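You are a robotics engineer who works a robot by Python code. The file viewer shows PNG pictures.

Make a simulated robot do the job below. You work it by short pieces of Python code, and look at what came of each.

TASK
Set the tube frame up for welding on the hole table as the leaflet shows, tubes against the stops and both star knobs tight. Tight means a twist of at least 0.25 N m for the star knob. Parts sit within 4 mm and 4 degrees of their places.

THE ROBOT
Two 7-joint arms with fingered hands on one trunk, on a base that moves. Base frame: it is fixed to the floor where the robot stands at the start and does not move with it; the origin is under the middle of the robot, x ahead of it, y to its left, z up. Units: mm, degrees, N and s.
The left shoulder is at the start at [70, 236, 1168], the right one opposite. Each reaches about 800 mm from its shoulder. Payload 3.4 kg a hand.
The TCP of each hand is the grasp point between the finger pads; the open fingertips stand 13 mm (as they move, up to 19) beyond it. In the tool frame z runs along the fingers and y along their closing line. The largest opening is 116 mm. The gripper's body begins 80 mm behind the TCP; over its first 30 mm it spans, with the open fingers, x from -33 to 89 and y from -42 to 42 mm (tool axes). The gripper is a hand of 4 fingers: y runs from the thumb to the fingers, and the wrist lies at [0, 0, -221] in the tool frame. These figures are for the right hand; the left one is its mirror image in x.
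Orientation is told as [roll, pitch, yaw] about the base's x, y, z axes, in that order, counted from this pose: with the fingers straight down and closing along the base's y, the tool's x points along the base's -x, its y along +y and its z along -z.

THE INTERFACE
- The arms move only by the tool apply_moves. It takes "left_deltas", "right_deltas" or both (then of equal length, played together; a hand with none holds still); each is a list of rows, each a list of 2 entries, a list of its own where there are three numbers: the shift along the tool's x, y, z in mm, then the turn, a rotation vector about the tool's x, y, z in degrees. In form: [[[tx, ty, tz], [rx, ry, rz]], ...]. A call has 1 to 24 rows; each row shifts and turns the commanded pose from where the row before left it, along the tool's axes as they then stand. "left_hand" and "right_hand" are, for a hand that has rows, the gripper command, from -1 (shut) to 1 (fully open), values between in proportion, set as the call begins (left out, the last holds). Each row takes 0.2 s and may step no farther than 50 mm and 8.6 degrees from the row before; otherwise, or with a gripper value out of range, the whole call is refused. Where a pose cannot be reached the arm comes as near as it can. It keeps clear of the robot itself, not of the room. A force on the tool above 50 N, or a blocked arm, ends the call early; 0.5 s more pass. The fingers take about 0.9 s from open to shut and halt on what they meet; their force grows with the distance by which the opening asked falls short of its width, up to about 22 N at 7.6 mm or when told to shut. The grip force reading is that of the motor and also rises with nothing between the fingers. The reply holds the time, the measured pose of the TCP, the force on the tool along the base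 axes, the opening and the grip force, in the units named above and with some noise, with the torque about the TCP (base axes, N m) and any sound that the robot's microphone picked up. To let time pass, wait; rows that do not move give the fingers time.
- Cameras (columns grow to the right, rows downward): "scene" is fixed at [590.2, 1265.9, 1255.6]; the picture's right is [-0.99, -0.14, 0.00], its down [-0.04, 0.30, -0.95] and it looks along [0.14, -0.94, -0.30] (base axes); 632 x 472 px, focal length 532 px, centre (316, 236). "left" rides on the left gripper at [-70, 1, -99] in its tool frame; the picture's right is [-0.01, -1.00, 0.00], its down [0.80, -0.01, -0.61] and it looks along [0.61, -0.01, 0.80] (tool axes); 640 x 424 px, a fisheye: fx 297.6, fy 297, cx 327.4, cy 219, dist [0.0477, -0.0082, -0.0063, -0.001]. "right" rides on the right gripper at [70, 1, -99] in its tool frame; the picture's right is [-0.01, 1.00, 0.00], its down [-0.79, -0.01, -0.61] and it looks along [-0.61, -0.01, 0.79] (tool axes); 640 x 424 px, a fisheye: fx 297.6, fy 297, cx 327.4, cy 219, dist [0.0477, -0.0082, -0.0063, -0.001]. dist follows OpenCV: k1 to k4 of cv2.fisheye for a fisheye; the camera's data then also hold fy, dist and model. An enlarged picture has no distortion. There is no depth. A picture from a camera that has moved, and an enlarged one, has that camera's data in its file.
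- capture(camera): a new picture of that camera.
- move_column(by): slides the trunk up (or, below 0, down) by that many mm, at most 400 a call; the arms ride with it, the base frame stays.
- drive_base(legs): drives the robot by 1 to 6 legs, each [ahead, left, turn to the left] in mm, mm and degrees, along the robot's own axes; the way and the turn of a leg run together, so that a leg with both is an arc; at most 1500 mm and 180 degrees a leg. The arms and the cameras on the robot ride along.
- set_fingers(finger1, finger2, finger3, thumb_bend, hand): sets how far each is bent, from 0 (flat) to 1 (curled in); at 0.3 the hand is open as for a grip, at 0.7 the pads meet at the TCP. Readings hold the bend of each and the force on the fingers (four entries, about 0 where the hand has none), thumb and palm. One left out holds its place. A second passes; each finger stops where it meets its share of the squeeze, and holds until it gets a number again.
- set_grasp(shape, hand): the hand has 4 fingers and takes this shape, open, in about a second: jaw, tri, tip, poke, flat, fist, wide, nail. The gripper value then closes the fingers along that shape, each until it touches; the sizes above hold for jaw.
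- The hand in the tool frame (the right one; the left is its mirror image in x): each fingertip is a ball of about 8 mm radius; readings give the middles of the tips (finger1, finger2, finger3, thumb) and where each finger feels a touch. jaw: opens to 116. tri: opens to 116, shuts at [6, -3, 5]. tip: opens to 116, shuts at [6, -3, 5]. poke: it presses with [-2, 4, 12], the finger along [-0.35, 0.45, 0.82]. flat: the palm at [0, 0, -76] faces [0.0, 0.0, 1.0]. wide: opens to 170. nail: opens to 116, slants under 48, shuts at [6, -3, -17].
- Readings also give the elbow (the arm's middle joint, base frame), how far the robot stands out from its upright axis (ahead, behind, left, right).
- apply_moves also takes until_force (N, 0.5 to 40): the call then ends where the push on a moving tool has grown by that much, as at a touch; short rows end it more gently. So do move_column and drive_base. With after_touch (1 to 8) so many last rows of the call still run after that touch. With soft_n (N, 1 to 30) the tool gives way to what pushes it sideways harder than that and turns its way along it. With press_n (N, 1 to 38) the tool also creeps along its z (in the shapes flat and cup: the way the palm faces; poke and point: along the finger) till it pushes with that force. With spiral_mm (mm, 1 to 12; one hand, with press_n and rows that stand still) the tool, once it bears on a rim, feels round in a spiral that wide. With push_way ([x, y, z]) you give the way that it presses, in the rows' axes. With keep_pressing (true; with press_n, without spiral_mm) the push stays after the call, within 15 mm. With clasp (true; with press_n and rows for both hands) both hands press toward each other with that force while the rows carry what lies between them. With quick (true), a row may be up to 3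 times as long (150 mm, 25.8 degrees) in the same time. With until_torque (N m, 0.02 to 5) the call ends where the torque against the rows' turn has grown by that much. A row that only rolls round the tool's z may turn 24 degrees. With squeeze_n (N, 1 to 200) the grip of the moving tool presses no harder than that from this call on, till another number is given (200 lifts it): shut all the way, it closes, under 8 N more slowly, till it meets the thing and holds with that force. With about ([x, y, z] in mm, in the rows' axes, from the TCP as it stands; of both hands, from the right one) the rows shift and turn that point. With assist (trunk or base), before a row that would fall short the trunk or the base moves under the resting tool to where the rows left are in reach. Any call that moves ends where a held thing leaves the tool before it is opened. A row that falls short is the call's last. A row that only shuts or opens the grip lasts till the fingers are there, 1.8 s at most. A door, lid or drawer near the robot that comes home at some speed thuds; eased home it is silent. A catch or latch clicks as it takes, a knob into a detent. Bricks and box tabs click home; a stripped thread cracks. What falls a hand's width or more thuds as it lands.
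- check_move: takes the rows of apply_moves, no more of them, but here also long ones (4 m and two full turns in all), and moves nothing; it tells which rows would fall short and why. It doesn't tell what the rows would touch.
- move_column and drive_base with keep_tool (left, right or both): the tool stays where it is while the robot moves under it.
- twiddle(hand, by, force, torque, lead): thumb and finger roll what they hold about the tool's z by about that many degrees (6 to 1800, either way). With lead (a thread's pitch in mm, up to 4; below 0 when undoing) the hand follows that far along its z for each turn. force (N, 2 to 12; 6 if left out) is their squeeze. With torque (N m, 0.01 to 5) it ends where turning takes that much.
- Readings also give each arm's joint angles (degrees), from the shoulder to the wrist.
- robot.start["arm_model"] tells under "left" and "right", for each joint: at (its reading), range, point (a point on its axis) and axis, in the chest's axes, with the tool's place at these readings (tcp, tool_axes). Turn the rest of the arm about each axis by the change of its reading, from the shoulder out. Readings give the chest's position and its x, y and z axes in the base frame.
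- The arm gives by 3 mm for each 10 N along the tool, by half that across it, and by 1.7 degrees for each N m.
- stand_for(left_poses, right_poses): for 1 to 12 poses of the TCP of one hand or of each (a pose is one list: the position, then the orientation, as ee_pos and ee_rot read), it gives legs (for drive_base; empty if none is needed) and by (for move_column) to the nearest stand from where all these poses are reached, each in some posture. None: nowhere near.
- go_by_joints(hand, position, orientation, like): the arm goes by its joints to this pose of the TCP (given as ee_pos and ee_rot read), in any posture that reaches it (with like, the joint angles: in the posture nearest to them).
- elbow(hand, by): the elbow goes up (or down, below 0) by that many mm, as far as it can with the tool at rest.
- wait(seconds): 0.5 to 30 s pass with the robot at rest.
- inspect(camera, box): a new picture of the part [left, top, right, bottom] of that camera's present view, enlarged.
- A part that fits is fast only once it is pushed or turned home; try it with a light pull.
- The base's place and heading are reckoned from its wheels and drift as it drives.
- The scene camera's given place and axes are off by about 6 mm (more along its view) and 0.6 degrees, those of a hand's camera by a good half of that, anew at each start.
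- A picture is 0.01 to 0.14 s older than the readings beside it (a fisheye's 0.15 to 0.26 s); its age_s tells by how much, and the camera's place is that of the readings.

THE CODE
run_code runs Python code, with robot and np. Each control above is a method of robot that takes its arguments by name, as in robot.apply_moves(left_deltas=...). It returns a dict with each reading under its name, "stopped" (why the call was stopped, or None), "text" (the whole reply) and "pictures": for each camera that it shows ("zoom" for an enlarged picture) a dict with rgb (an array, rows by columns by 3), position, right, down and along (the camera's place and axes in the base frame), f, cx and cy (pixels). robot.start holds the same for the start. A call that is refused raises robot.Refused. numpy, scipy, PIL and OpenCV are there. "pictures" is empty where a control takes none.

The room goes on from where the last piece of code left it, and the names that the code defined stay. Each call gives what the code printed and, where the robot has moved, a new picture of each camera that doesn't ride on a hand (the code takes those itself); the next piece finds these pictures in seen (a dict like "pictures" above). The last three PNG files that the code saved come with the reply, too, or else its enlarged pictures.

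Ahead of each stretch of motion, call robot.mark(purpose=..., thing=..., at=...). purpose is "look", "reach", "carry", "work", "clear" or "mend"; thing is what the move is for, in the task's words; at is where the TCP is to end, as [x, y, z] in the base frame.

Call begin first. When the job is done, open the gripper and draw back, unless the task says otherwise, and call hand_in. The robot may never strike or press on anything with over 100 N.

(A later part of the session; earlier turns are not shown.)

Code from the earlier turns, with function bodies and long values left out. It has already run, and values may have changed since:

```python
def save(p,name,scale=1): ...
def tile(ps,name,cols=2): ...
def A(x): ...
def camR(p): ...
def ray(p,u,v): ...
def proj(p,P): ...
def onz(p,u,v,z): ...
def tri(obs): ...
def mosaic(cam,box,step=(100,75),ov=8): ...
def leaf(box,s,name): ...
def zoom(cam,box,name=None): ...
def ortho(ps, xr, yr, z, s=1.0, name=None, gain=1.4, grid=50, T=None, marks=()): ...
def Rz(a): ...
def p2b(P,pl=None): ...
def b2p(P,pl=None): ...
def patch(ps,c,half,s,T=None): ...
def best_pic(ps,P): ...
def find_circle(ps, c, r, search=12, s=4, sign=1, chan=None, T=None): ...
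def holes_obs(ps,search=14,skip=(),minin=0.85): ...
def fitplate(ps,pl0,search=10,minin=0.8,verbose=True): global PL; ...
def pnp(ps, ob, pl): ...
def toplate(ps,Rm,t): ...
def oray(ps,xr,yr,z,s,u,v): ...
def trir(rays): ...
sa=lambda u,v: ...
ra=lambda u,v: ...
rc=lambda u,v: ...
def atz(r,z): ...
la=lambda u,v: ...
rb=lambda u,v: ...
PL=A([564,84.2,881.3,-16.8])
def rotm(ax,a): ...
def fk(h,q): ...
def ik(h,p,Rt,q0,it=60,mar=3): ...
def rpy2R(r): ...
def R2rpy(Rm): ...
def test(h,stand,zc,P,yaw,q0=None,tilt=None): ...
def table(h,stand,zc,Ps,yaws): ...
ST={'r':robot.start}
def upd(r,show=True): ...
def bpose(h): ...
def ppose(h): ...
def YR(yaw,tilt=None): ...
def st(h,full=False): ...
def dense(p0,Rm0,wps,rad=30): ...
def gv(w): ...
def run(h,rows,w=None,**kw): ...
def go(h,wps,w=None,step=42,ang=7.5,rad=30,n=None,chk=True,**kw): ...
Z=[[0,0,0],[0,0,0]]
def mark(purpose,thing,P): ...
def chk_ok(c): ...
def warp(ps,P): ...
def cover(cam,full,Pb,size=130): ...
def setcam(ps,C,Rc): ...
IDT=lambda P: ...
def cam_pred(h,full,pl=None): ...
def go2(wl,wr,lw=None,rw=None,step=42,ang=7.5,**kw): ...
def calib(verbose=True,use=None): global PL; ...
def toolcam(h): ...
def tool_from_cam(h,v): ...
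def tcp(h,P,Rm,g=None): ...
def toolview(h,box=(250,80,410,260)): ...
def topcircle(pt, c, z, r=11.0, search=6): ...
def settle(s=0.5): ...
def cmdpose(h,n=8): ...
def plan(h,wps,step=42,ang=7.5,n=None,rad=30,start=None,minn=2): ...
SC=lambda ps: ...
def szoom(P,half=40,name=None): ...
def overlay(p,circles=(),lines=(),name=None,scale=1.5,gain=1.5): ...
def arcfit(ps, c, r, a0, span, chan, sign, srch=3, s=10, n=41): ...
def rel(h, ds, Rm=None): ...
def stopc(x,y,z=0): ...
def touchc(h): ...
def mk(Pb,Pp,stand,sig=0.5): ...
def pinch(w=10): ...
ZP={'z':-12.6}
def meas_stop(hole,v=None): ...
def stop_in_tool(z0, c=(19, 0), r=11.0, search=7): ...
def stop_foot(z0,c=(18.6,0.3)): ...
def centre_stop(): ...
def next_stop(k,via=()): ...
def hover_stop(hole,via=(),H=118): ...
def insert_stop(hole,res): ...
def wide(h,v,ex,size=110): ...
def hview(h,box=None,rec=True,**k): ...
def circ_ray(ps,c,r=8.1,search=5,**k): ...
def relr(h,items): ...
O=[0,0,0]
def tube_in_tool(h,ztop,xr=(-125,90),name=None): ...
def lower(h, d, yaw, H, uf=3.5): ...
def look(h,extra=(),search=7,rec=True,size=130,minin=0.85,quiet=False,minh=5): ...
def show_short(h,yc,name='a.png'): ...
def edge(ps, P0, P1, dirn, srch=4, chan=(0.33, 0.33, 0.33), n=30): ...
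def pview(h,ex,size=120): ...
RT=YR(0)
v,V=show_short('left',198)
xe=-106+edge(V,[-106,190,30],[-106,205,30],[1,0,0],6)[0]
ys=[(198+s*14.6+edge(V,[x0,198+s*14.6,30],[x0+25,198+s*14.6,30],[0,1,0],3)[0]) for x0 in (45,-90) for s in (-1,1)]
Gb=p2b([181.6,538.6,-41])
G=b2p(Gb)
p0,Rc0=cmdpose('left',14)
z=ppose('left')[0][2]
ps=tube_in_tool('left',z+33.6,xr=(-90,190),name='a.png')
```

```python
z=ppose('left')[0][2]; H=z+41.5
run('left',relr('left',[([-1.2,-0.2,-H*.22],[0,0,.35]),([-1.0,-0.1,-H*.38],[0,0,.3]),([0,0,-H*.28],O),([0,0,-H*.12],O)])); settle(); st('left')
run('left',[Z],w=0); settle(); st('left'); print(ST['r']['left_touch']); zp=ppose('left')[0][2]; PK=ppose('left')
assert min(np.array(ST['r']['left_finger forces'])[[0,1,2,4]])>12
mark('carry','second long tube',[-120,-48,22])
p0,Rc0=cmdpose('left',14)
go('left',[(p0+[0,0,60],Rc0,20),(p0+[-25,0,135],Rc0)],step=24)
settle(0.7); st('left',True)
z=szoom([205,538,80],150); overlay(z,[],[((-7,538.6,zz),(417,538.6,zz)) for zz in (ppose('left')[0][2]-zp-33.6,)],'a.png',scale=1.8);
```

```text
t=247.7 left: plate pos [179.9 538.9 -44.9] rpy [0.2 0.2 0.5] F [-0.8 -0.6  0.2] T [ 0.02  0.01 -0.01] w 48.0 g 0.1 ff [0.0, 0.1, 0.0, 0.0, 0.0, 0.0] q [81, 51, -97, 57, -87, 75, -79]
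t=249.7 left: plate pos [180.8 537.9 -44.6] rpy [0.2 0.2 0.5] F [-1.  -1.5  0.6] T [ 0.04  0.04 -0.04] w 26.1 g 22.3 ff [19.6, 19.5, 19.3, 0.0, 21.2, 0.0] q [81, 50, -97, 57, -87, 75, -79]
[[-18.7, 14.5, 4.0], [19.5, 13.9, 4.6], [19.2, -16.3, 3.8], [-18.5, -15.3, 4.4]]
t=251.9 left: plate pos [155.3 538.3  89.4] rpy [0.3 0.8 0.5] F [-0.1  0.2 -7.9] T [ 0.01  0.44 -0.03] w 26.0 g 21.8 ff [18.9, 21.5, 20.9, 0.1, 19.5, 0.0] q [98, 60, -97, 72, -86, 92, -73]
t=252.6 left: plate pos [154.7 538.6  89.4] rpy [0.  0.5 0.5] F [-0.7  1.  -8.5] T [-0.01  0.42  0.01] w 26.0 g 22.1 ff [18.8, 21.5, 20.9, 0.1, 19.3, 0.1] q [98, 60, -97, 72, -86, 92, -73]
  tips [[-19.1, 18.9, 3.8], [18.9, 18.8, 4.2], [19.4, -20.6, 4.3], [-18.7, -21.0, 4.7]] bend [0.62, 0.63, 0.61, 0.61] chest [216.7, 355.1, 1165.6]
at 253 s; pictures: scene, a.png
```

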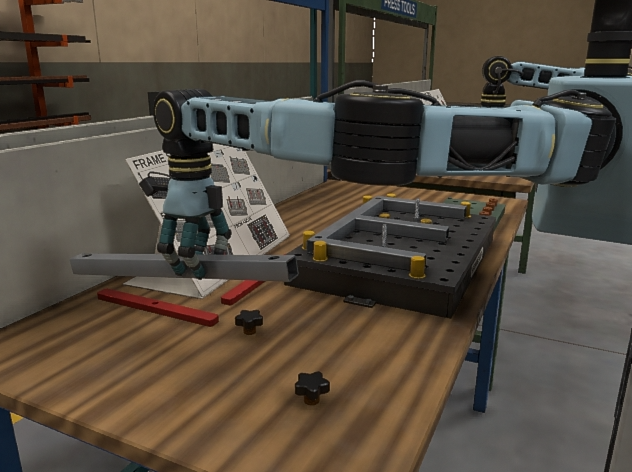

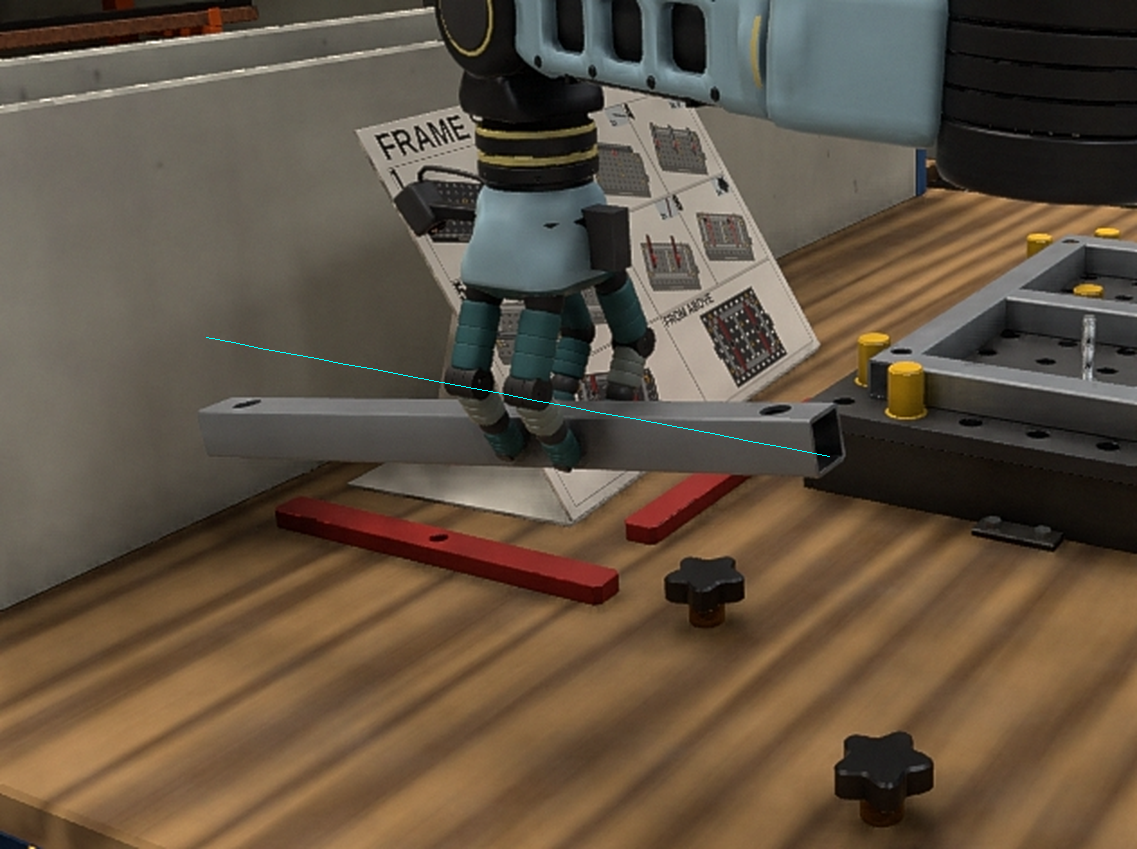

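```python
mark('mend','second long tube, slipped in the grip',PK[0])
p0,Rc0=cmdpose('left',6)
go('left',[([PK[0][0],PK[0][1],45],Rc0,10),([PK[0][0],PK[0][1],22],Rc0)],step=20,chk=False)
z=ppose('left')[0][2]; H=z+43.5
r=run('left',rel('left',[[0,0,-(H-6)/13]]*13+[[0,0,-1.5]]*4),until_force=12); st('left')
szoom([205,538,0],150,'a.png');
```

```text
t=255.0 left: plate pos [180.6 538.9  21.4] rpy [-0.   0.1  0.5] F [-0.6 -0.1 -8.7] T [ 0.02  0.39 -0.02] w 26.0 g 21.8 ff [18.9, 21.5, 21.0, 0.0, 19.4, 0.0] q [90, 54, -98, 63, -86, 83, -76]
t=258.8 left: plate pos [181.6 537.9 -41.3] rpy [ 0.1 -0.2  0.5] F [ 0.   0.3 -3.5] T [ 0.02 -0.49 -0.03] w 26.1 g 21.7 ff [23.0, 18.5, 18.5, 0.1, 23.5, 0.0] q [82, 51, -98, 58, -87, 75, -78]
at 259 s; pictures: scene, a.png
```

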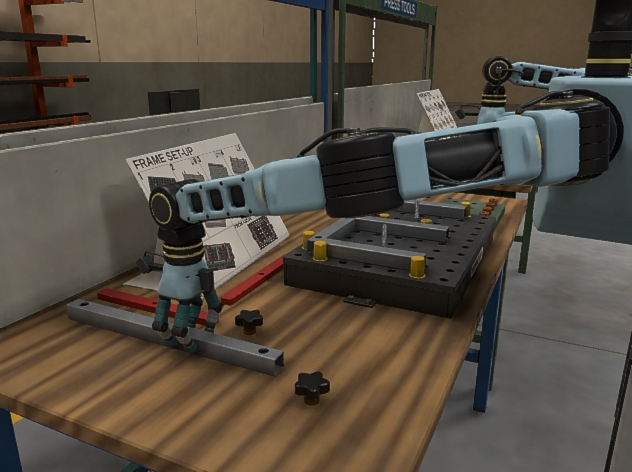

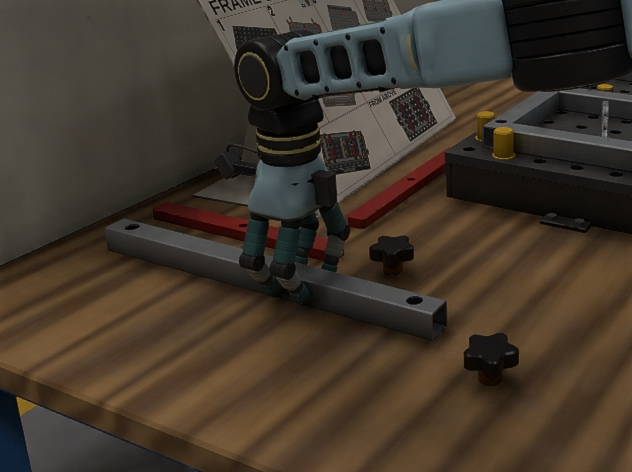

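```python
run('left',[Z],w=46); settle(); st('left')
s1=[szoom([45,538,-33.6],22)]; s2=[szoom([415,538,-33.6],22)]
h1=circ_ray(s1,[45,538,-33.6],search=10)[1]; h2=circ_ray(s2,[415,538,-33.6],search=10)[1]; print(h1,h2)
tile([ortho(s1,(10,75),(505,570),-33.6,6,gain=2,grid=10),ortho(s2,(380,445),(505,570),-33.6,6,gain=2,grid=10)],'a.png')
z=ppose('left')[0][2]; ps=tube_in_tool('left',z+33.6,xr=(-90,130),name='b.png')
print([round(s*14.6+edge(ps,[x0,s*14.6,z+33.6],[x0+25,s*14.6,z+33.6],[0,1,0],5)[0],2) for x0 in (-65,80) for s in (-1,1)])
RN=YR(0.5,[0,-5,0]); print(RN[:,2])
rows=plan('left',[([222,538.3,-40],RN)],step=16); print(robot.check_move(left_deltas=rows)['text'])
```

```text
t=260.8 left: plate pos [180.2 537.8 -41.7] rpy [ 0.1 -0.1  0.5] F [0.1 0.1 0.6] T [ 0.02 -0.01 -0.01] w 47.1 g 0.1 ff [0.1, 0.1, 0.0, 0.1, 0.1, 0.1] q [82, 51, -98, 58, -87, 75, -78]
(array([ 45.49159482, 536.43746414, -33.6       ]), np.float64(8.152893114981577), np.float64(0.9305555555555556)) (array([415.00554012, 538.94700479, -33.6       ]), np.float64(8.075486155938288), np.float64(1.0))
[np.float64(-15.3), np.float64(14.3), np.float64(-15.2), np.float64(14.5)]
[ 0.08715574  0.         -0.9961947 ]
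every row is in reach
left fingertips at the last pose, as now bent (base frame): [[954.0, 570.0, 837.0], [917.0, 580.0, 834.0], [901.0, 520.0, 834.0], [937.0, 509.0, 838.0]]
at 261 s; pictures: scene, a.png, b.png
```

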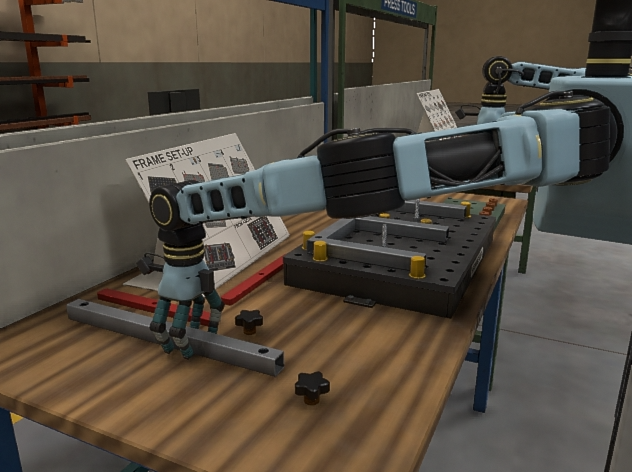

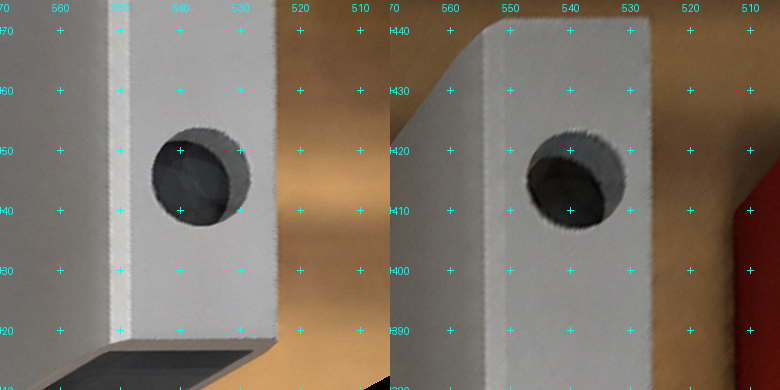

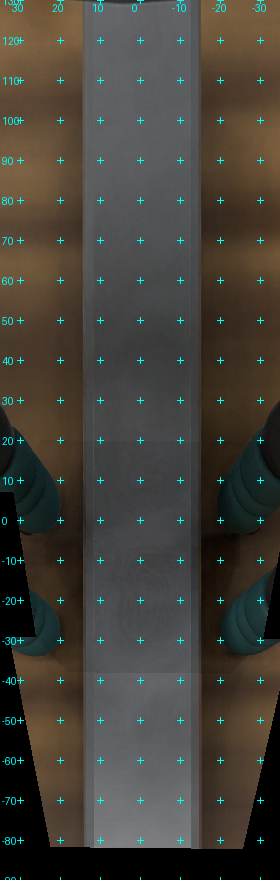

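```python
RN=YR(0.45,[0,-5.5,0])
mark('reach','second long tube',[227,538,-40])
go('left',[([227,538,-40],RN)],step=14); settle(); st('left')
run('left',[Z],w=0); settle(); st('left'); print(ST['r']['left_touch']); PK=ppose('left')
assert min(np.array(ST['r']['left_finger forces'])[[0,1,2,4]])>12
mark('carry','second long tube',[-151,-3,23])
p0,Rc0=cmdpose('left',14); RE=Rz(89.6)@Rc0
go('left',[(p0+[-3,0,70],Rc0,30),(p0+[-40,-20,142],Rz(6)@Rc0,50),([-130,120,104],Rz(84)@Rc0,80),([-151,-3,100],RE,22),([-151,-3,68],RE)],step=32,ang=6)
settle(1.0); st('left')
vl=look('left'); vr=look('right')
szoom([-151,0,60],95,'a.png'); save(vr['full'],'b.png',1.3); save(vl['full'],'c.png',1.3)
```

```text
t=262.4 left: plate pos [227.4 538.2 -40.1] rpy [ 0.4 -5.3  0.2] F [ 0.8  0.6 -0.1] T [ 0.01 -0.01  0.03] w 47.1 g 0.1 ff [0.0, 0.1, 0.1, 0.1, 0.1, 0.0] q [81, 43, -96, 43, -86, 72, -84]
t=262.9 left: plate pos [227.6 538.4 -39.9] rpy [ 0.4 -5.4  0.2] F [0.2 1.2 0.8] T [ 0.04  0.04 -0.05] w 47.1 g 0.1 ff [0.0, 0.0, 0.1, 0.0, 0.0, 0.0] q [81, 43, -96, 43, -86, 71, -84]
t=264.9 left: plate pos [227.6 537.6 -39.8] rpy [ 0.6 -5.2  0.2] F [-0.4 -2.2 -0.1] T [ 0.03  0.05 -0.04] w 26.6 g 21.4 ff [20.2, 19.8, 19.8, 0.0, 22.5, 0.0] q [81, 43, -96, 43, -86, 71, -84]
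[[-18.5, 15.1, 3.6], [19.7, 14.2, 4.8], [18.4, -15.1, 3.3], [-18.8, -15.0, 4.8]]
t=272.3 left: plate pos [-152.7   -3.3   66.1] rpy [ 0.2 -5.2 89.8] F [ 0.1 -0.3 -8.9] T [ 0.    0.02 -0.01] w 26.2 g 21.9 ff [19.8, 19.4, 19.0, 0.1, 20.2, 0.0] q [103, -15, -97, 92, -76, 84, 109]
t=273.3 left: plate pos [-152.6   -3.1   66. ] rpy [ 0.2 -5.2 89.8] F [ 1.3  0.4 -8.4] T [-0.03 -0.02 -0.02] w 25.9 g 22.1 ff [19.2, 19.2, 19.1, 0.1, 19.3, 0.1] q [103, -15, -97, 92, -76, 84, 109]
look left: 11 holes rms 0.05 cam [-151.    61.2  173. ] vs pred [-0.47  0.02  0.14] rot [0.04 0.1  0.03]
look right: 10 holes rms 0.02 cam [ -63.8 -296.9  236.9] vs pred [-1.2   0.29  0.09] rot [-0.13  0.15 -0.09]
at 273 s; pictures: scene, a.png, b.png, c.png
```

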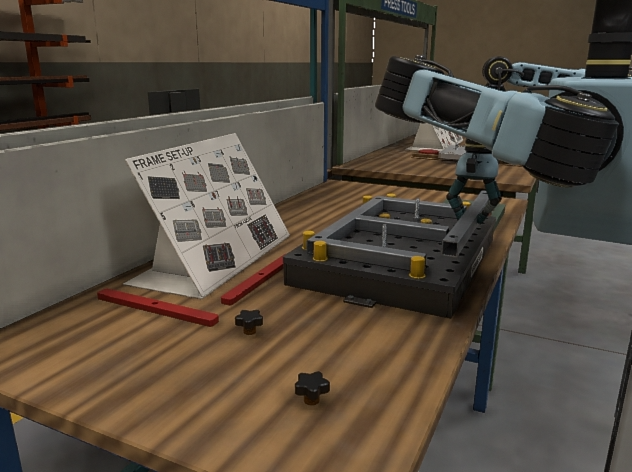

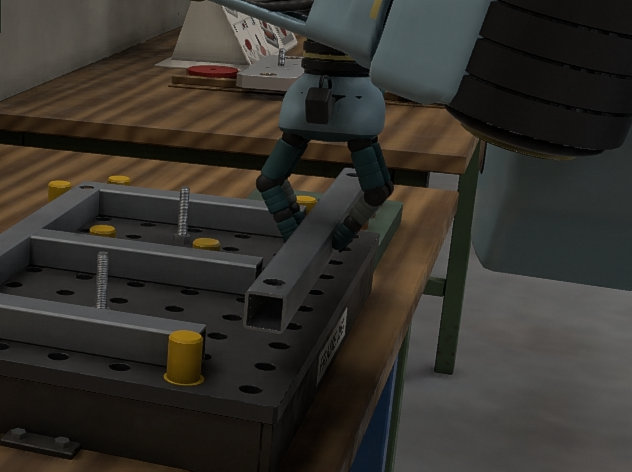

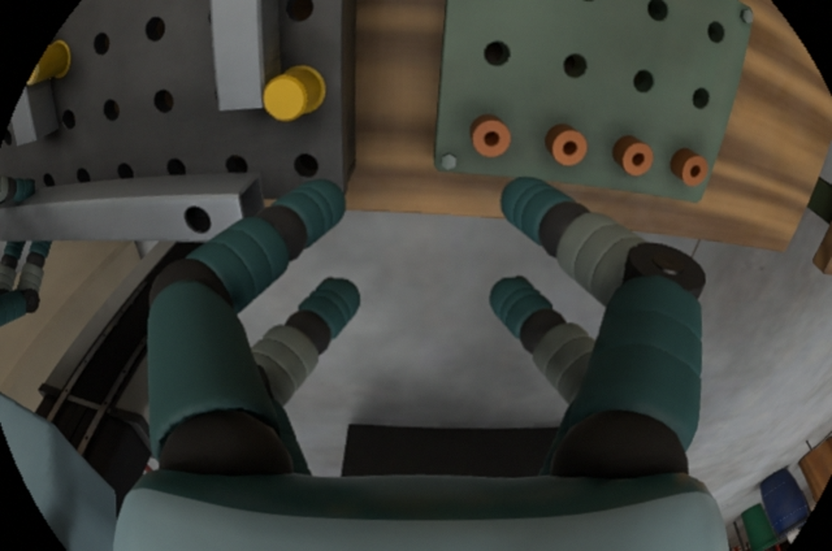

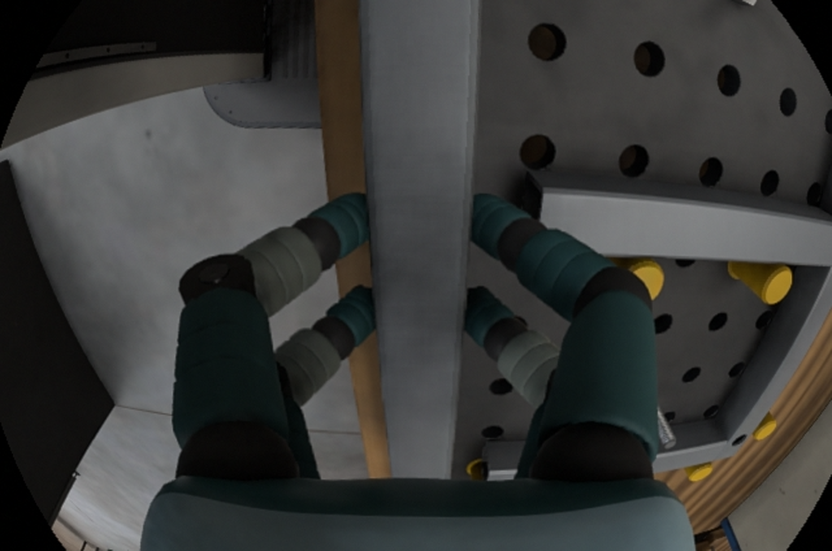

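```python
lower('left',[1.0,0],0,42.5,uf=7); settle(); st('left')
vl=look('left',minin=0.8); vr=look('right',rec=False)
def near_tube(xc):
    VR=wide('right',vr,[[x,y,30] for x in (xc-20,xc,xc+20) for y in range(-240,0,20)],100)
    s1=[szoom([xc,185,30],20)]
    a=circ_ray(VR,[xc,-185,30],search=7)[1]; b=circ_ray(s1,[xc,185,30],search=7)[1]; print('right hole',a,'\nleft hole',b)
    tile([ortho(s1,(xc-25,xc+25),(150,240),30,6,gain=2,grid=10),ortho(VR,(xc-25,xc+25),(-240,-150),30,6,gain=1.4,grid=10)],'a.png')
    return a[0],b[0]
hr,hl=near_tube(-151)
```

```text
t=277.2 left: plate pos [-150.7   -3.1   24.9] rpy [ 0.1 -5.3 89.8] F [ 2.4 -0.6 -3.6] T [-0.   -0.03 -0.02] w 26.0 g 22.2 ff [20.0, 20.4, 20.8, 0.1, 21.0, 0.1] q [99, -16, -102, 91, -79, 80, 109]
look left: 11 holes rms 0.08 cam [-149.5   61.5  130.1] vs pred [ 0.31 -0.23 -0.47] rot [0.04 0.07 0.01]
look right: 11 holes rms 0.02 cam [ -63.8 -296.8  236.9] vs pred [-1.19  0.39  0.14] rot [-0.15  0.14 -0.1 ]
right hole (array([-150.04507099, -183.77251169,   30.        ]), np.float64(7.998337185164416), np.float64(0.7361111111111112)) 
left hole (array([-151.43364544,  185.70636173,   30.        ]), np.float64(8.036637447633485), np.float64(0.9722222222222222))
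at 277 s; pictures: scene, a.png
```

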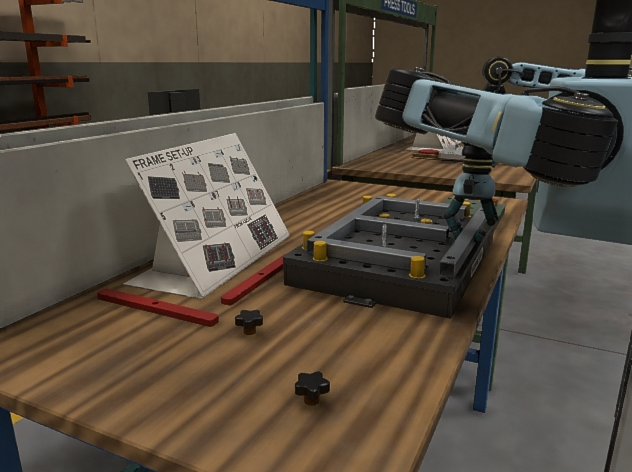

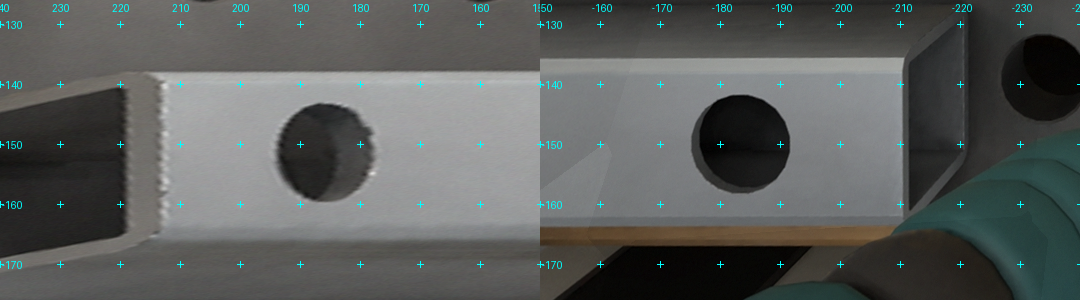

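```python
mark('reach','second long tube, beside the middle tube',[-151,53,23])
run('left',[Z],w=35); st('left')
p0,Rc0=cmdpose('left',14); RE=YR(90.1)
go('left',[([p0[0]-0.4,53,23],RE)],step=13); settle(); st('left')
run('left',[Z],w=0); settle(); st('left'); print(ST['r']['left_touch'])
vr=look('right',rec=False); hr,hl=near_tube(-151); vl=look('left',minin=0.8); save(vl['full'],'b.png',1.3)
```

```text
t=278.8 left: plate pos [-150.2   -2.8   24.1] rpy [ 0.1 -5.3 89.8] F [-0.2  0.6 -1.2] T [ 0.02 -0.   -0.02] w 35.0 g 0.0 ff [0.0, 0.0, 0.0, 0.1, 0.0, 0.1] q [99, -16, -102, 91, -80, 80, 109]
t=280.5 left: plate pos [-152.2   53.3   23.1] rpy [ 0.2 -0.1 90. ] F [-0.4 -0.4  0.1] T [ 0.06 -0.02  0.01] w 35.2 g 0.0 ff [0.1, 0.1, 0.0, 0.0, 0.1, 0.0] q [101, -1, -103, 111, -84, 73, 115]
t=281.0 left: plate pos [-152.1   53.5   23. ] rpy [ 0.2 -0.2 90. ] F [ 0.1 -0.1  0.1] T [-0.05 -0.01  0.  ] w 35.2 g 0.0 ff [0.1, 0.1, 0.1, 0.0, 0.0, 0.0] q [101, -1, -103, 111, -84, 74, 115]
t=282.6 left: plate pos [-152.2   54.5   22.1] rpy [ 0.3 -0.1 90. ] F [1.3 1.2 0.3] T [-0.02  0.04  0.02] w 27.0 g 22.1 ff [19.7, 19.2, 19.6, 0.1, 20.0, 0.1] q [101, -1, -104, 111, -84, 73, 115]
[[-18.6, 15.4, 4.1], [18.7, 14.4, 3.8], [19.1, -14.9, 4.3], [-19.6, -15.1, 3.7]]
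look right: 10 holes rms 0.03 cam [ -64.  -296.7  237.2] vs pred [-1.29  0.46  0.13] rot [-0.14  0.14 -0.09]
right hole (array([-150.38750075, -183.90028726,   30.        ]), np.float64(8.013148425435952), np.float64(0.7916666666666666)) 
left hole (array([-153.33419581,  185.43602045,   30.        ]), np.float64(8.051081569050538), np.float64(1.0))
look left: 12 holes rms 0.05 cam [-150.4  128.2  122.3] vs pred [-0.44 -0.09  0.76] rot [-0.04  0.06 -0.11]
at 283 s; pictures: scene, a.png, b.png
```

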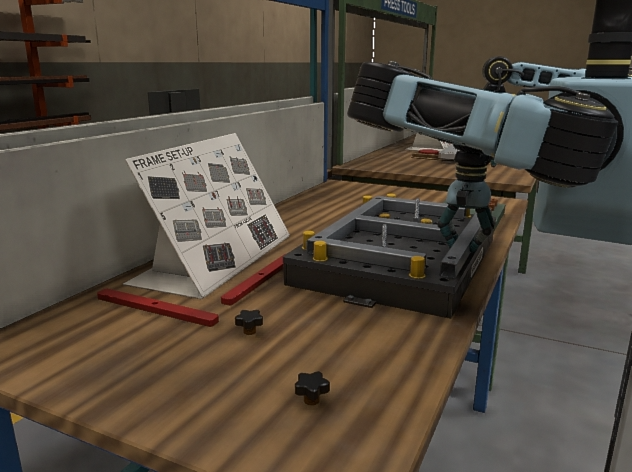

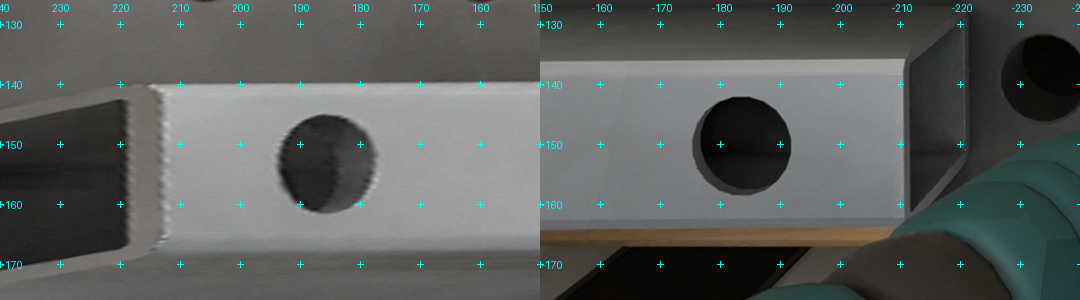

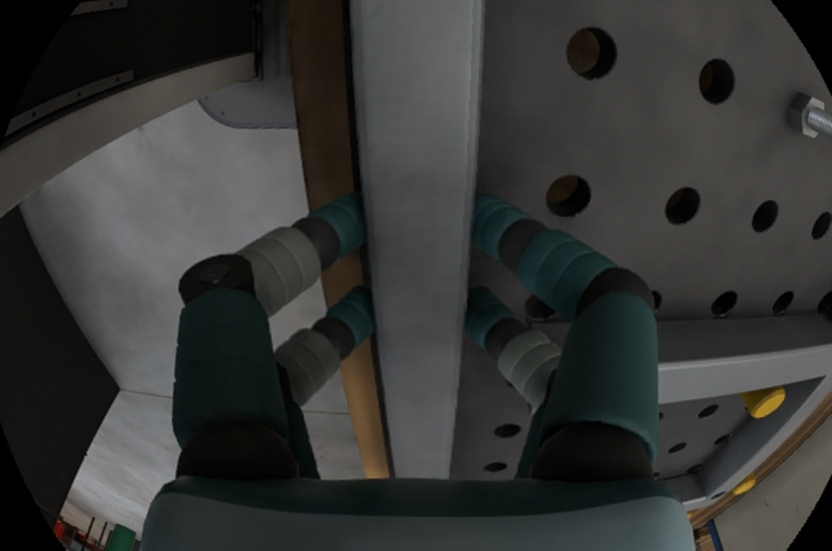

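```python
mark('work','second long tube against the short tubes',[-120,54,22])
r=run('left',relr('left',[([3,-0.4,0],[0,0,-0.15]),([4.5,-0.4,0],O)]+[([4.5,0,0],O)]*4+[([2.5,0,0],O),([1.8,0,0],O)]+[([1.0,0,0],O)]*5),until_force=12); st('left')
settle(); st('left')
vr=look('right',rec=False); hr,hl=near_tube(-120); szoom([-110,0,20],70,'b.png');
```

```text
t=285.5 left: plate pos [-118.1   53.    23.5] rpy [ 0.5 -0.1 90.1] F [-4.8  0.5 -0.5] T [-0.01  0.07  0.05] w 26.8 g 22.5 ff [22.2, 22.0, 19.1, 0.0, 19.7, 0.0] q [100, 1, -104, 106, -84, 74, 108]
t=286.0 left: plate pos [-118.    53.    23.5] rpy [ 0.5 -0.1 90.1] F [-5.6  0.5 -0.2] T [0.04 0.07 0.03] w 26.8 g 21.9 ff [22.3, 22.2, 18.9, 0.1, 19.6, 0.1] q [100, 1, -104, 106, -84, 74, 108]
look right: 7 holes rms 0.02 cam [ -64.9 -296.6  237.4] vs pred [-0.47  0.43 -0.52] rot [ 0.    0.07 -0.11]
right hole (array([-119.72668856, -185.227907  ,   30.        ]), np.float64(7.932772088852105), np.float64(0.6527777777777778)) 
left hole (array([-120.00514992,  184.35937604,   30.        ]), np.float64(8.024146484919953), np.float64(1.0))
at 286 s; pictures: scene, a.png, b.png
```

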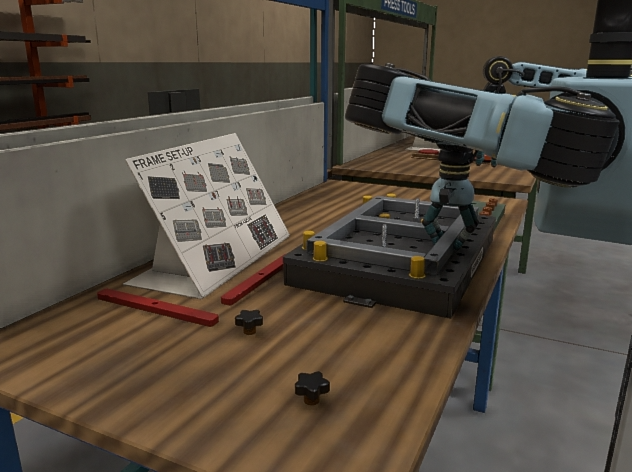

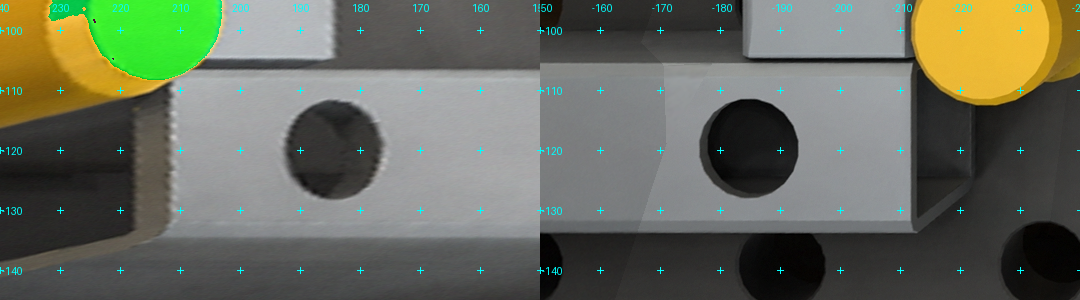

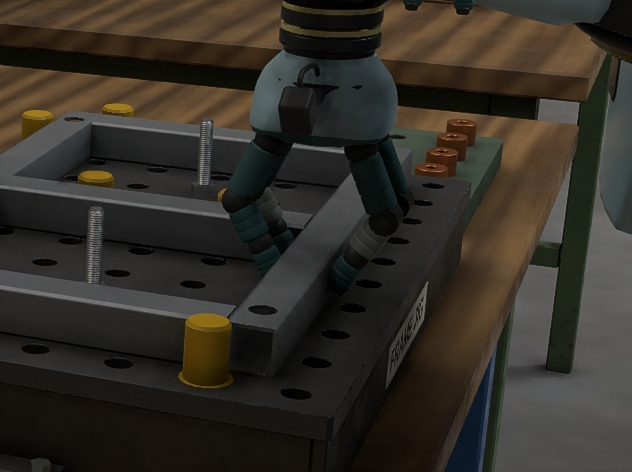

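```python
def ortho_fix(): pass
mark('clear','second long tube',[-120,54,110]); run('left',[Z],w=42)
calib(verbose=False); print(PL)
BU=[(-131.2,y) for y in (-346,-402,-458,-514)]; RB=YR(180); x,y=BU[0]
GB=A([18.8,0.3,0])
mark('reach','first bush',tcp('right',[x,y,-17],RB,GB))
p0,Rc0=cmdpose('left',10)
go2([(p0+[0,0,50],Rc0,10),(p0+[0,10,110],Rc0,50),([122,465,150],YR(115))],[(tcp('right',[x,y,50],RB,GB),RB,30),(tcp('right',[x,y,-17],RB,GB),RB)],rw=38,step=36)
settle(0.7); st('right')
def bush_foot(c=(18.8,0.3)):
    z=ppose('right')[0][2]; pt=toolview('right'); g=arcfit(pt,A([c[0],c[1],z+37.7]),12.7,0,55,[1,-.5,-.5],-1,srch=6)
    f=find_circle(pt,[g[0][0],g[0][1],z+17.7],12.3,4,s=8,sign=-1,chan=[.5,.5,0],T=IDT)
    return g,f,pt
g,f,pt=bush_foot(); print(g,f); overlay(pt[0],[(g[0],12.7),(g[0]-[0,0,20],12.7)],name='a.png',scale=1.2)
vl=look('left'); save(vl['full'],'b.png',1.3)
```

```text
[564.43428732  89.88718504 880.87904973 -16.06901283]
t=292.6 left: plate pos [123.9 463.5 151.6] rpy [-2.000e-01 -1.000e-01  1.149e+02] F [ 0.1 -1.1 -0.1] T [ 0.01 -0.04  0.  ] w 41.5 g 0.2 ff [0.0, 0.0, 0.1, 0.0, 0.0, 0.1] q [109, 60, -100, 87, -81, 97, 56]
t=292.6 right: plate pos [-150.8 -345.9  -16.8] rpy [ -0.2   0.3 179.9] F [-0.6 -0.3  0.2] T [ 0.   -0.01 -0.03] w 36.7 g 0.1 ff [0.0, 0.1, 0.0, 0.0, 0.1, 0.0] q [61, 109, -82, 119, -91, 68, -84]
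t=293.3 right: plate pos [-150.8 -345.9  -16.8] rpy [ -0.2   0.3 179.9] F [-0.4  0.5  0.3] T [-0.02 -0.01  0.  ] w 36.7 g 0.1 ff [0.1, 0.0, 0.0, 0.0, 0.0, 0.0] q [61, 109, -82, 119, -91, 68, -84]
(array([20.41152987,  0.86599754, 20.92095027]), 0.0036226918911577144) (array([20.30200505,  0.80840382,  0.92095027]), np.float64(12.953826053444677), np.float64(0.8888888888888888))
look: too few holes 1
at 293 s; pictures: scene, a.png, b.png
```

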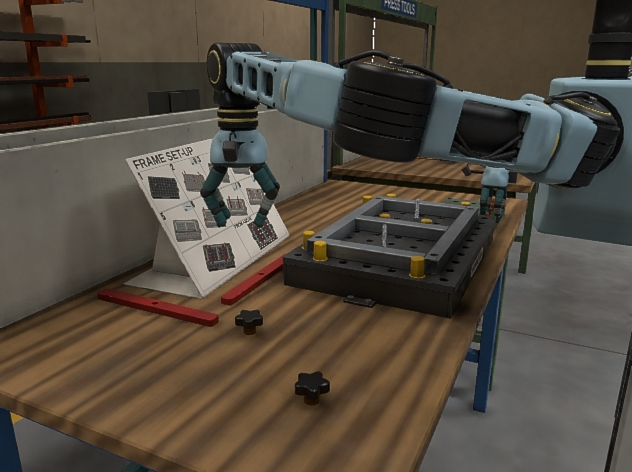

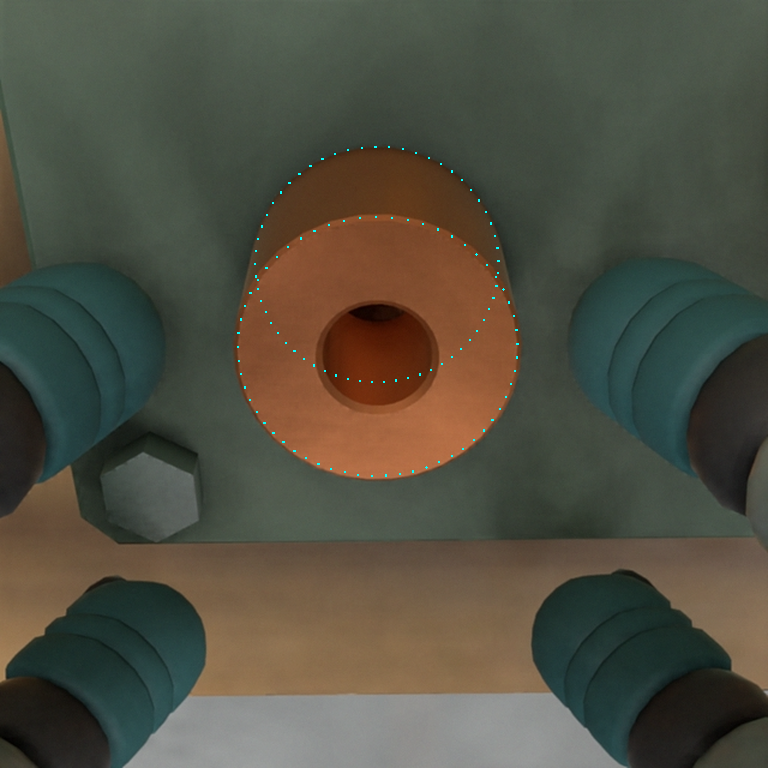

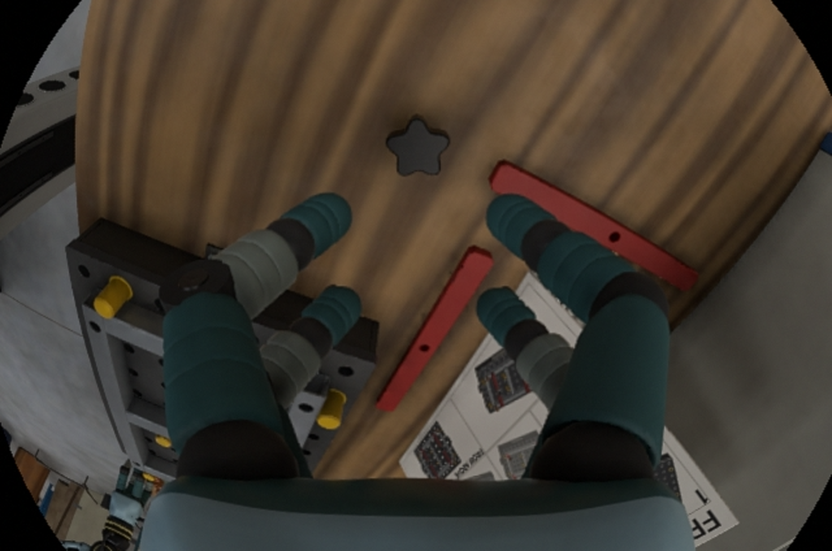

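```python
Cc=toolcam('right')[0]; PX=18.6+(Cc[0]-68.34); PY=0.3+(Cc[1]-0.81); print(Cc,PX,PY)
def bush_foot(c=None):
    c=c or (PX,PY); z=ppose('right')[0][2]; pt=toolview('right'); g=arcfit(pt,A([c[0],c[1],z+37.7]),13,0,55,[1,-.5,-.5],-1,srch=6)
    return g,pt
def centre_bush():
    g,pt=bush_foot(); d=g[0][:2]-[PX,PY]; print('off',d.round(2),round(g[1],2)); assert g[1]<0.2 and np.linalg.norm(d)<7
    if abs(d[0])>0.9 or abs(d[1])>2: run('right',[[[d[0],d[1],0],[0,0,0]]])
centre_bush(); pinch(w=8); settle(); st('right',True); ZP['z']=ppose('right')[0][2]; print(bush_foot()[0])
```

```text
[ 67.33352685   0.9912846  -97.59503306] 17.593526852420077 0.4812846009297605
off [2.48 0.41] 0.01
pinch [21.3, 0.1, 0.1, 0.0, 21.4, 0.0] [[19.5, 13.9, 3.5], None, None, [19.2, -11.6, 3.7]]
t=295.6 right: plate pos [-147.4 -347.2  -16.4] rpy [ -0.2   0.2 179.9] F [ 0.3  0.6 -0.3] T [0.02 0.05 0.04] w 19.8 g 22.0 ff [21.4, 0.0, 0.1, 0.0, 21.3, 0.1] q [61, 109, -82, 118, -91, 68, -84]
  tips [[18.7, 19.0, 4.2], [-19.2, 4.4, -0.6], [-19.3, -5.6, 0.6], [18.7, -16.1, 3.4]] bend [0.63, 0.73, 0.72, 0.63] chest [215.4, 353.3, 1163.5]
(array([17.26359254,  0.46189557, 21.32095027]), 0.016671265721639017)
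at 296 s; pictures: scene, 1992_zoom.png, 1996_zoom.png
```

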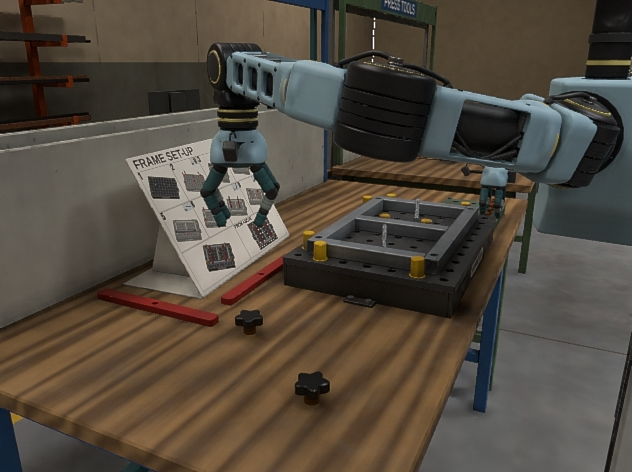

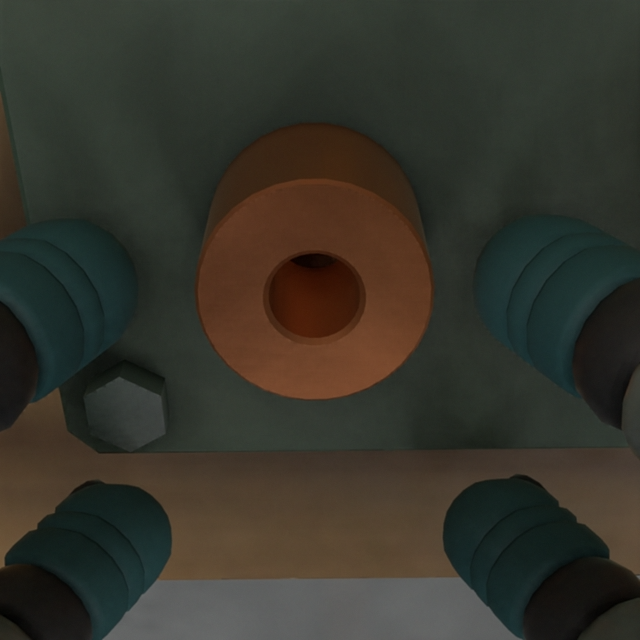

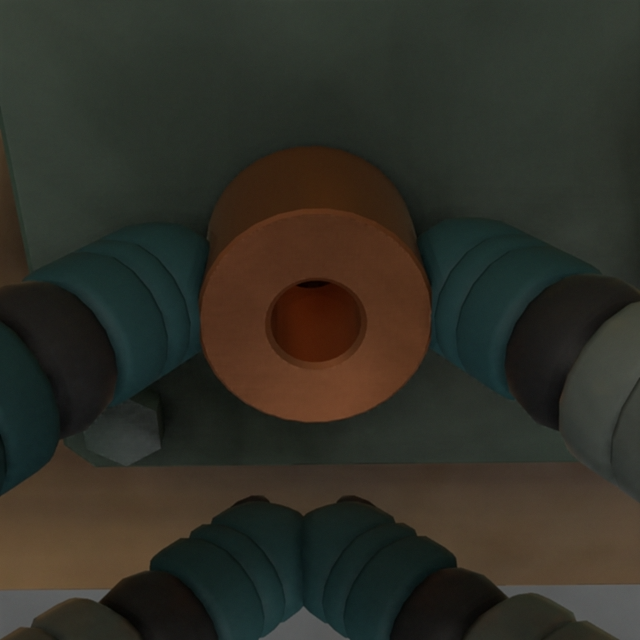

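```python
GB=A([PX,PY,0])
def hover_bush(hole,RBp,Hh,via=(),H=115):
    hx,hy=hole; ZP['z']=ppose('right')[0][2]; dz=ZP['z']+37.7
    mark('carry','bush',tcp('right',[hx,hy,30+dz],RBp,GB)); p0,Rc0=cmdpose('right',14)
    go('right',[(p0+[0,0,40],Rc0,5),(p0+[10,20,H+16],Rc0,50),*via,(tcp('right',[hx,hy,H],RBp,GB),RBp,22),(tcp('right',[hx,hy,30+Hh+dz],RBp,GB),RBp)],step=40)
    settle(1.0)
def meas_bush(hole):
    hx,hy=hole; v=look('right',minin=0.8); pt=toolview('right'); hv=setcam(pt,v['C'],v['Rc']); ptool,Rt=tool_from_cam('right',v)
    dz=ZP['z']+37.7; foot=ptool+Rt@A([PX,PY,dz])
    f=find_circle(hv,foot+[0,0,20],12.95,4,s=8,sign=-1,chan=[1,-.3,-.7],T=IDT)
    hb=arcfit(hv,A([f[0][0],f[0][1],foot[2]]),13,0,55,[1,-.5,-.5],-1,srch=2)
    ho=arcfit(hv,[hx,hy,30],8.1,0,50,[.3,.3,.3],1,srch=2.5)
    print('top',f[0].round(2),round(f[1],2),'foot',hb[0].round(2),round(hb[1],2),'hole',ho[0].round(2),round(ho[1],2))
    cs=[(f[0],13),(hb[0],13),([hx,hy,30],8.1)]
    tile([overlay(hv[0],cs,gain=2.0,scale=1),overlay(szoom([hx,hy,50],22),cs,scale=1,gain=2.0)],'a.png')
    return f[0],hb[0],ho[0]
hole=(123.05,184.8); hover_bush(hole,YR(185),30); res=meas_bush(hole)
```

```text
t=301.0 right: plate pos [104.3 183.2  81.5] rpy [-1.000e-01 -1.000e-01 -1.751e+02] F [ 0.1 -0.2 -0.1] T [-0.02  0.03 -0.04] w 19.6 g 22.1 ff [20.6, 0.1, 0.0, 0.1, 20.6, 0.1] q [87, -4, -82, 58, -97, 96, -38]
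look right: 13 holes rms 0.03 cam [172.2 188.1 178.7] vs pred [ 0.19  0.21 -0.33] rot [-0.05 -0.03 -0.13]
top [122.31 184.17  80.  ] 13.07 foot [122.48 184.53  60.  ] 0.0 hole [123.21 184.86  30.  ] 0.0
at 302 s; pictures: scene, a.png
```

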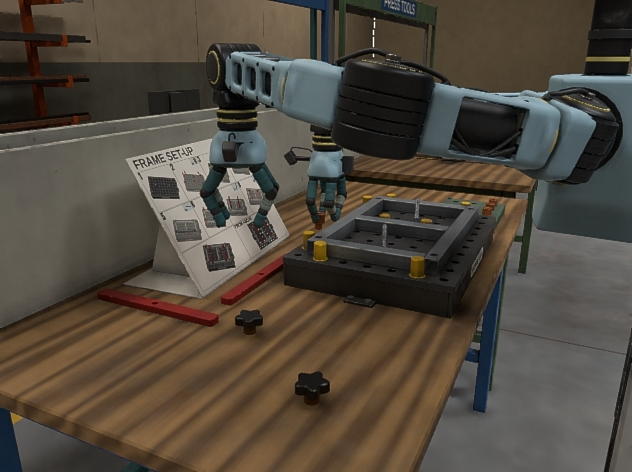

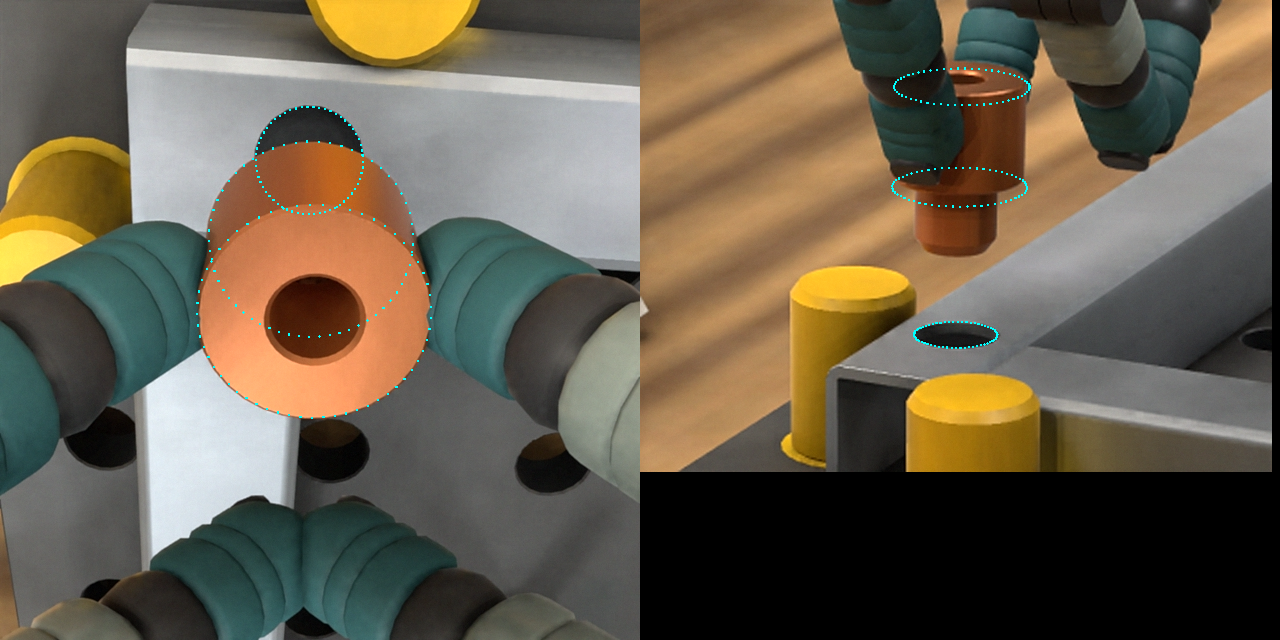

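```python
def insert_bush(hole,res):
    top,ft,ho=res; tgt=ho[:2] if np.linalg.norm(ho[:2]-hole)<1.5 else A(hole)
    d=tgt-(ft[:2]+[0.35,0.0]); H=ft[2]-30+1.5; print('corr',d.round(2),'H',round(H,1)); assert np.linalg.norm(d)<6
    z0=ppose('right')[0][2]; mark('work','bush into its hole',ppose('right')[0]-[0,0,H])
    pre=H-17; n=max(2,int(np.ceil(pre/4.5)))
    rows=[[*(d*(0.7 if i==0 else 0.3 if i==1 else 0)),-pre/n] for i in range(n)]+[[0,0,-2.5]]*4+[[0,0,-2]]*2+[[0,0,-1.2]]*5
    r=run('right',rel('right',rows),until_force=5); st('right')
    drop=z0-ppose('right')[0][2]; print('drop',round(drop,1),'of',round(H,1)); assert drop>H-3.5
insert_bush(hole,res); settle(); st('right')
overlay(szoom([*hole,40],20),[([*hole,50],13),([*hole,30],13)],name='a.png',gain=2.0);
```

```text
corr [0.38 0.33] H 31.5
STOPPED: stopped in row 15 (right hand): the force on the tool changed by as much as was asked; the commanded pose now lies on the row's line, as far along as the tool got
t=305.7 right: plate pos [105.  183.9  51.6] rpy [-1.000e-01 -1.000e-01 -1.751e+02] F [1.1 0.3 0.3] T [ 0.05  0.   -0.02] w 19.0 g 22.2 ff [21.6, 0.1, 0.0, 0.0, 21.3, 0.0] q [84, -4, -84, 58, -99, 92, -38]
drop 30.2 of 31.5
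t=306.2 right: plate pos [105.1 184.   51.6] rpy [-1.000e-01 -1.000e-01 -1.751e+02] F [0.8 0.4 0.1] T [-0.   -0.03 -0.02] w 19.0 g 22.0 ff [21.7, 0.1, 0.0, 0.0, 21.5, 0.0] q [84, -4, -84, 58, -99, 92, -38]
at 306 s; pictures: scene, a.png
```

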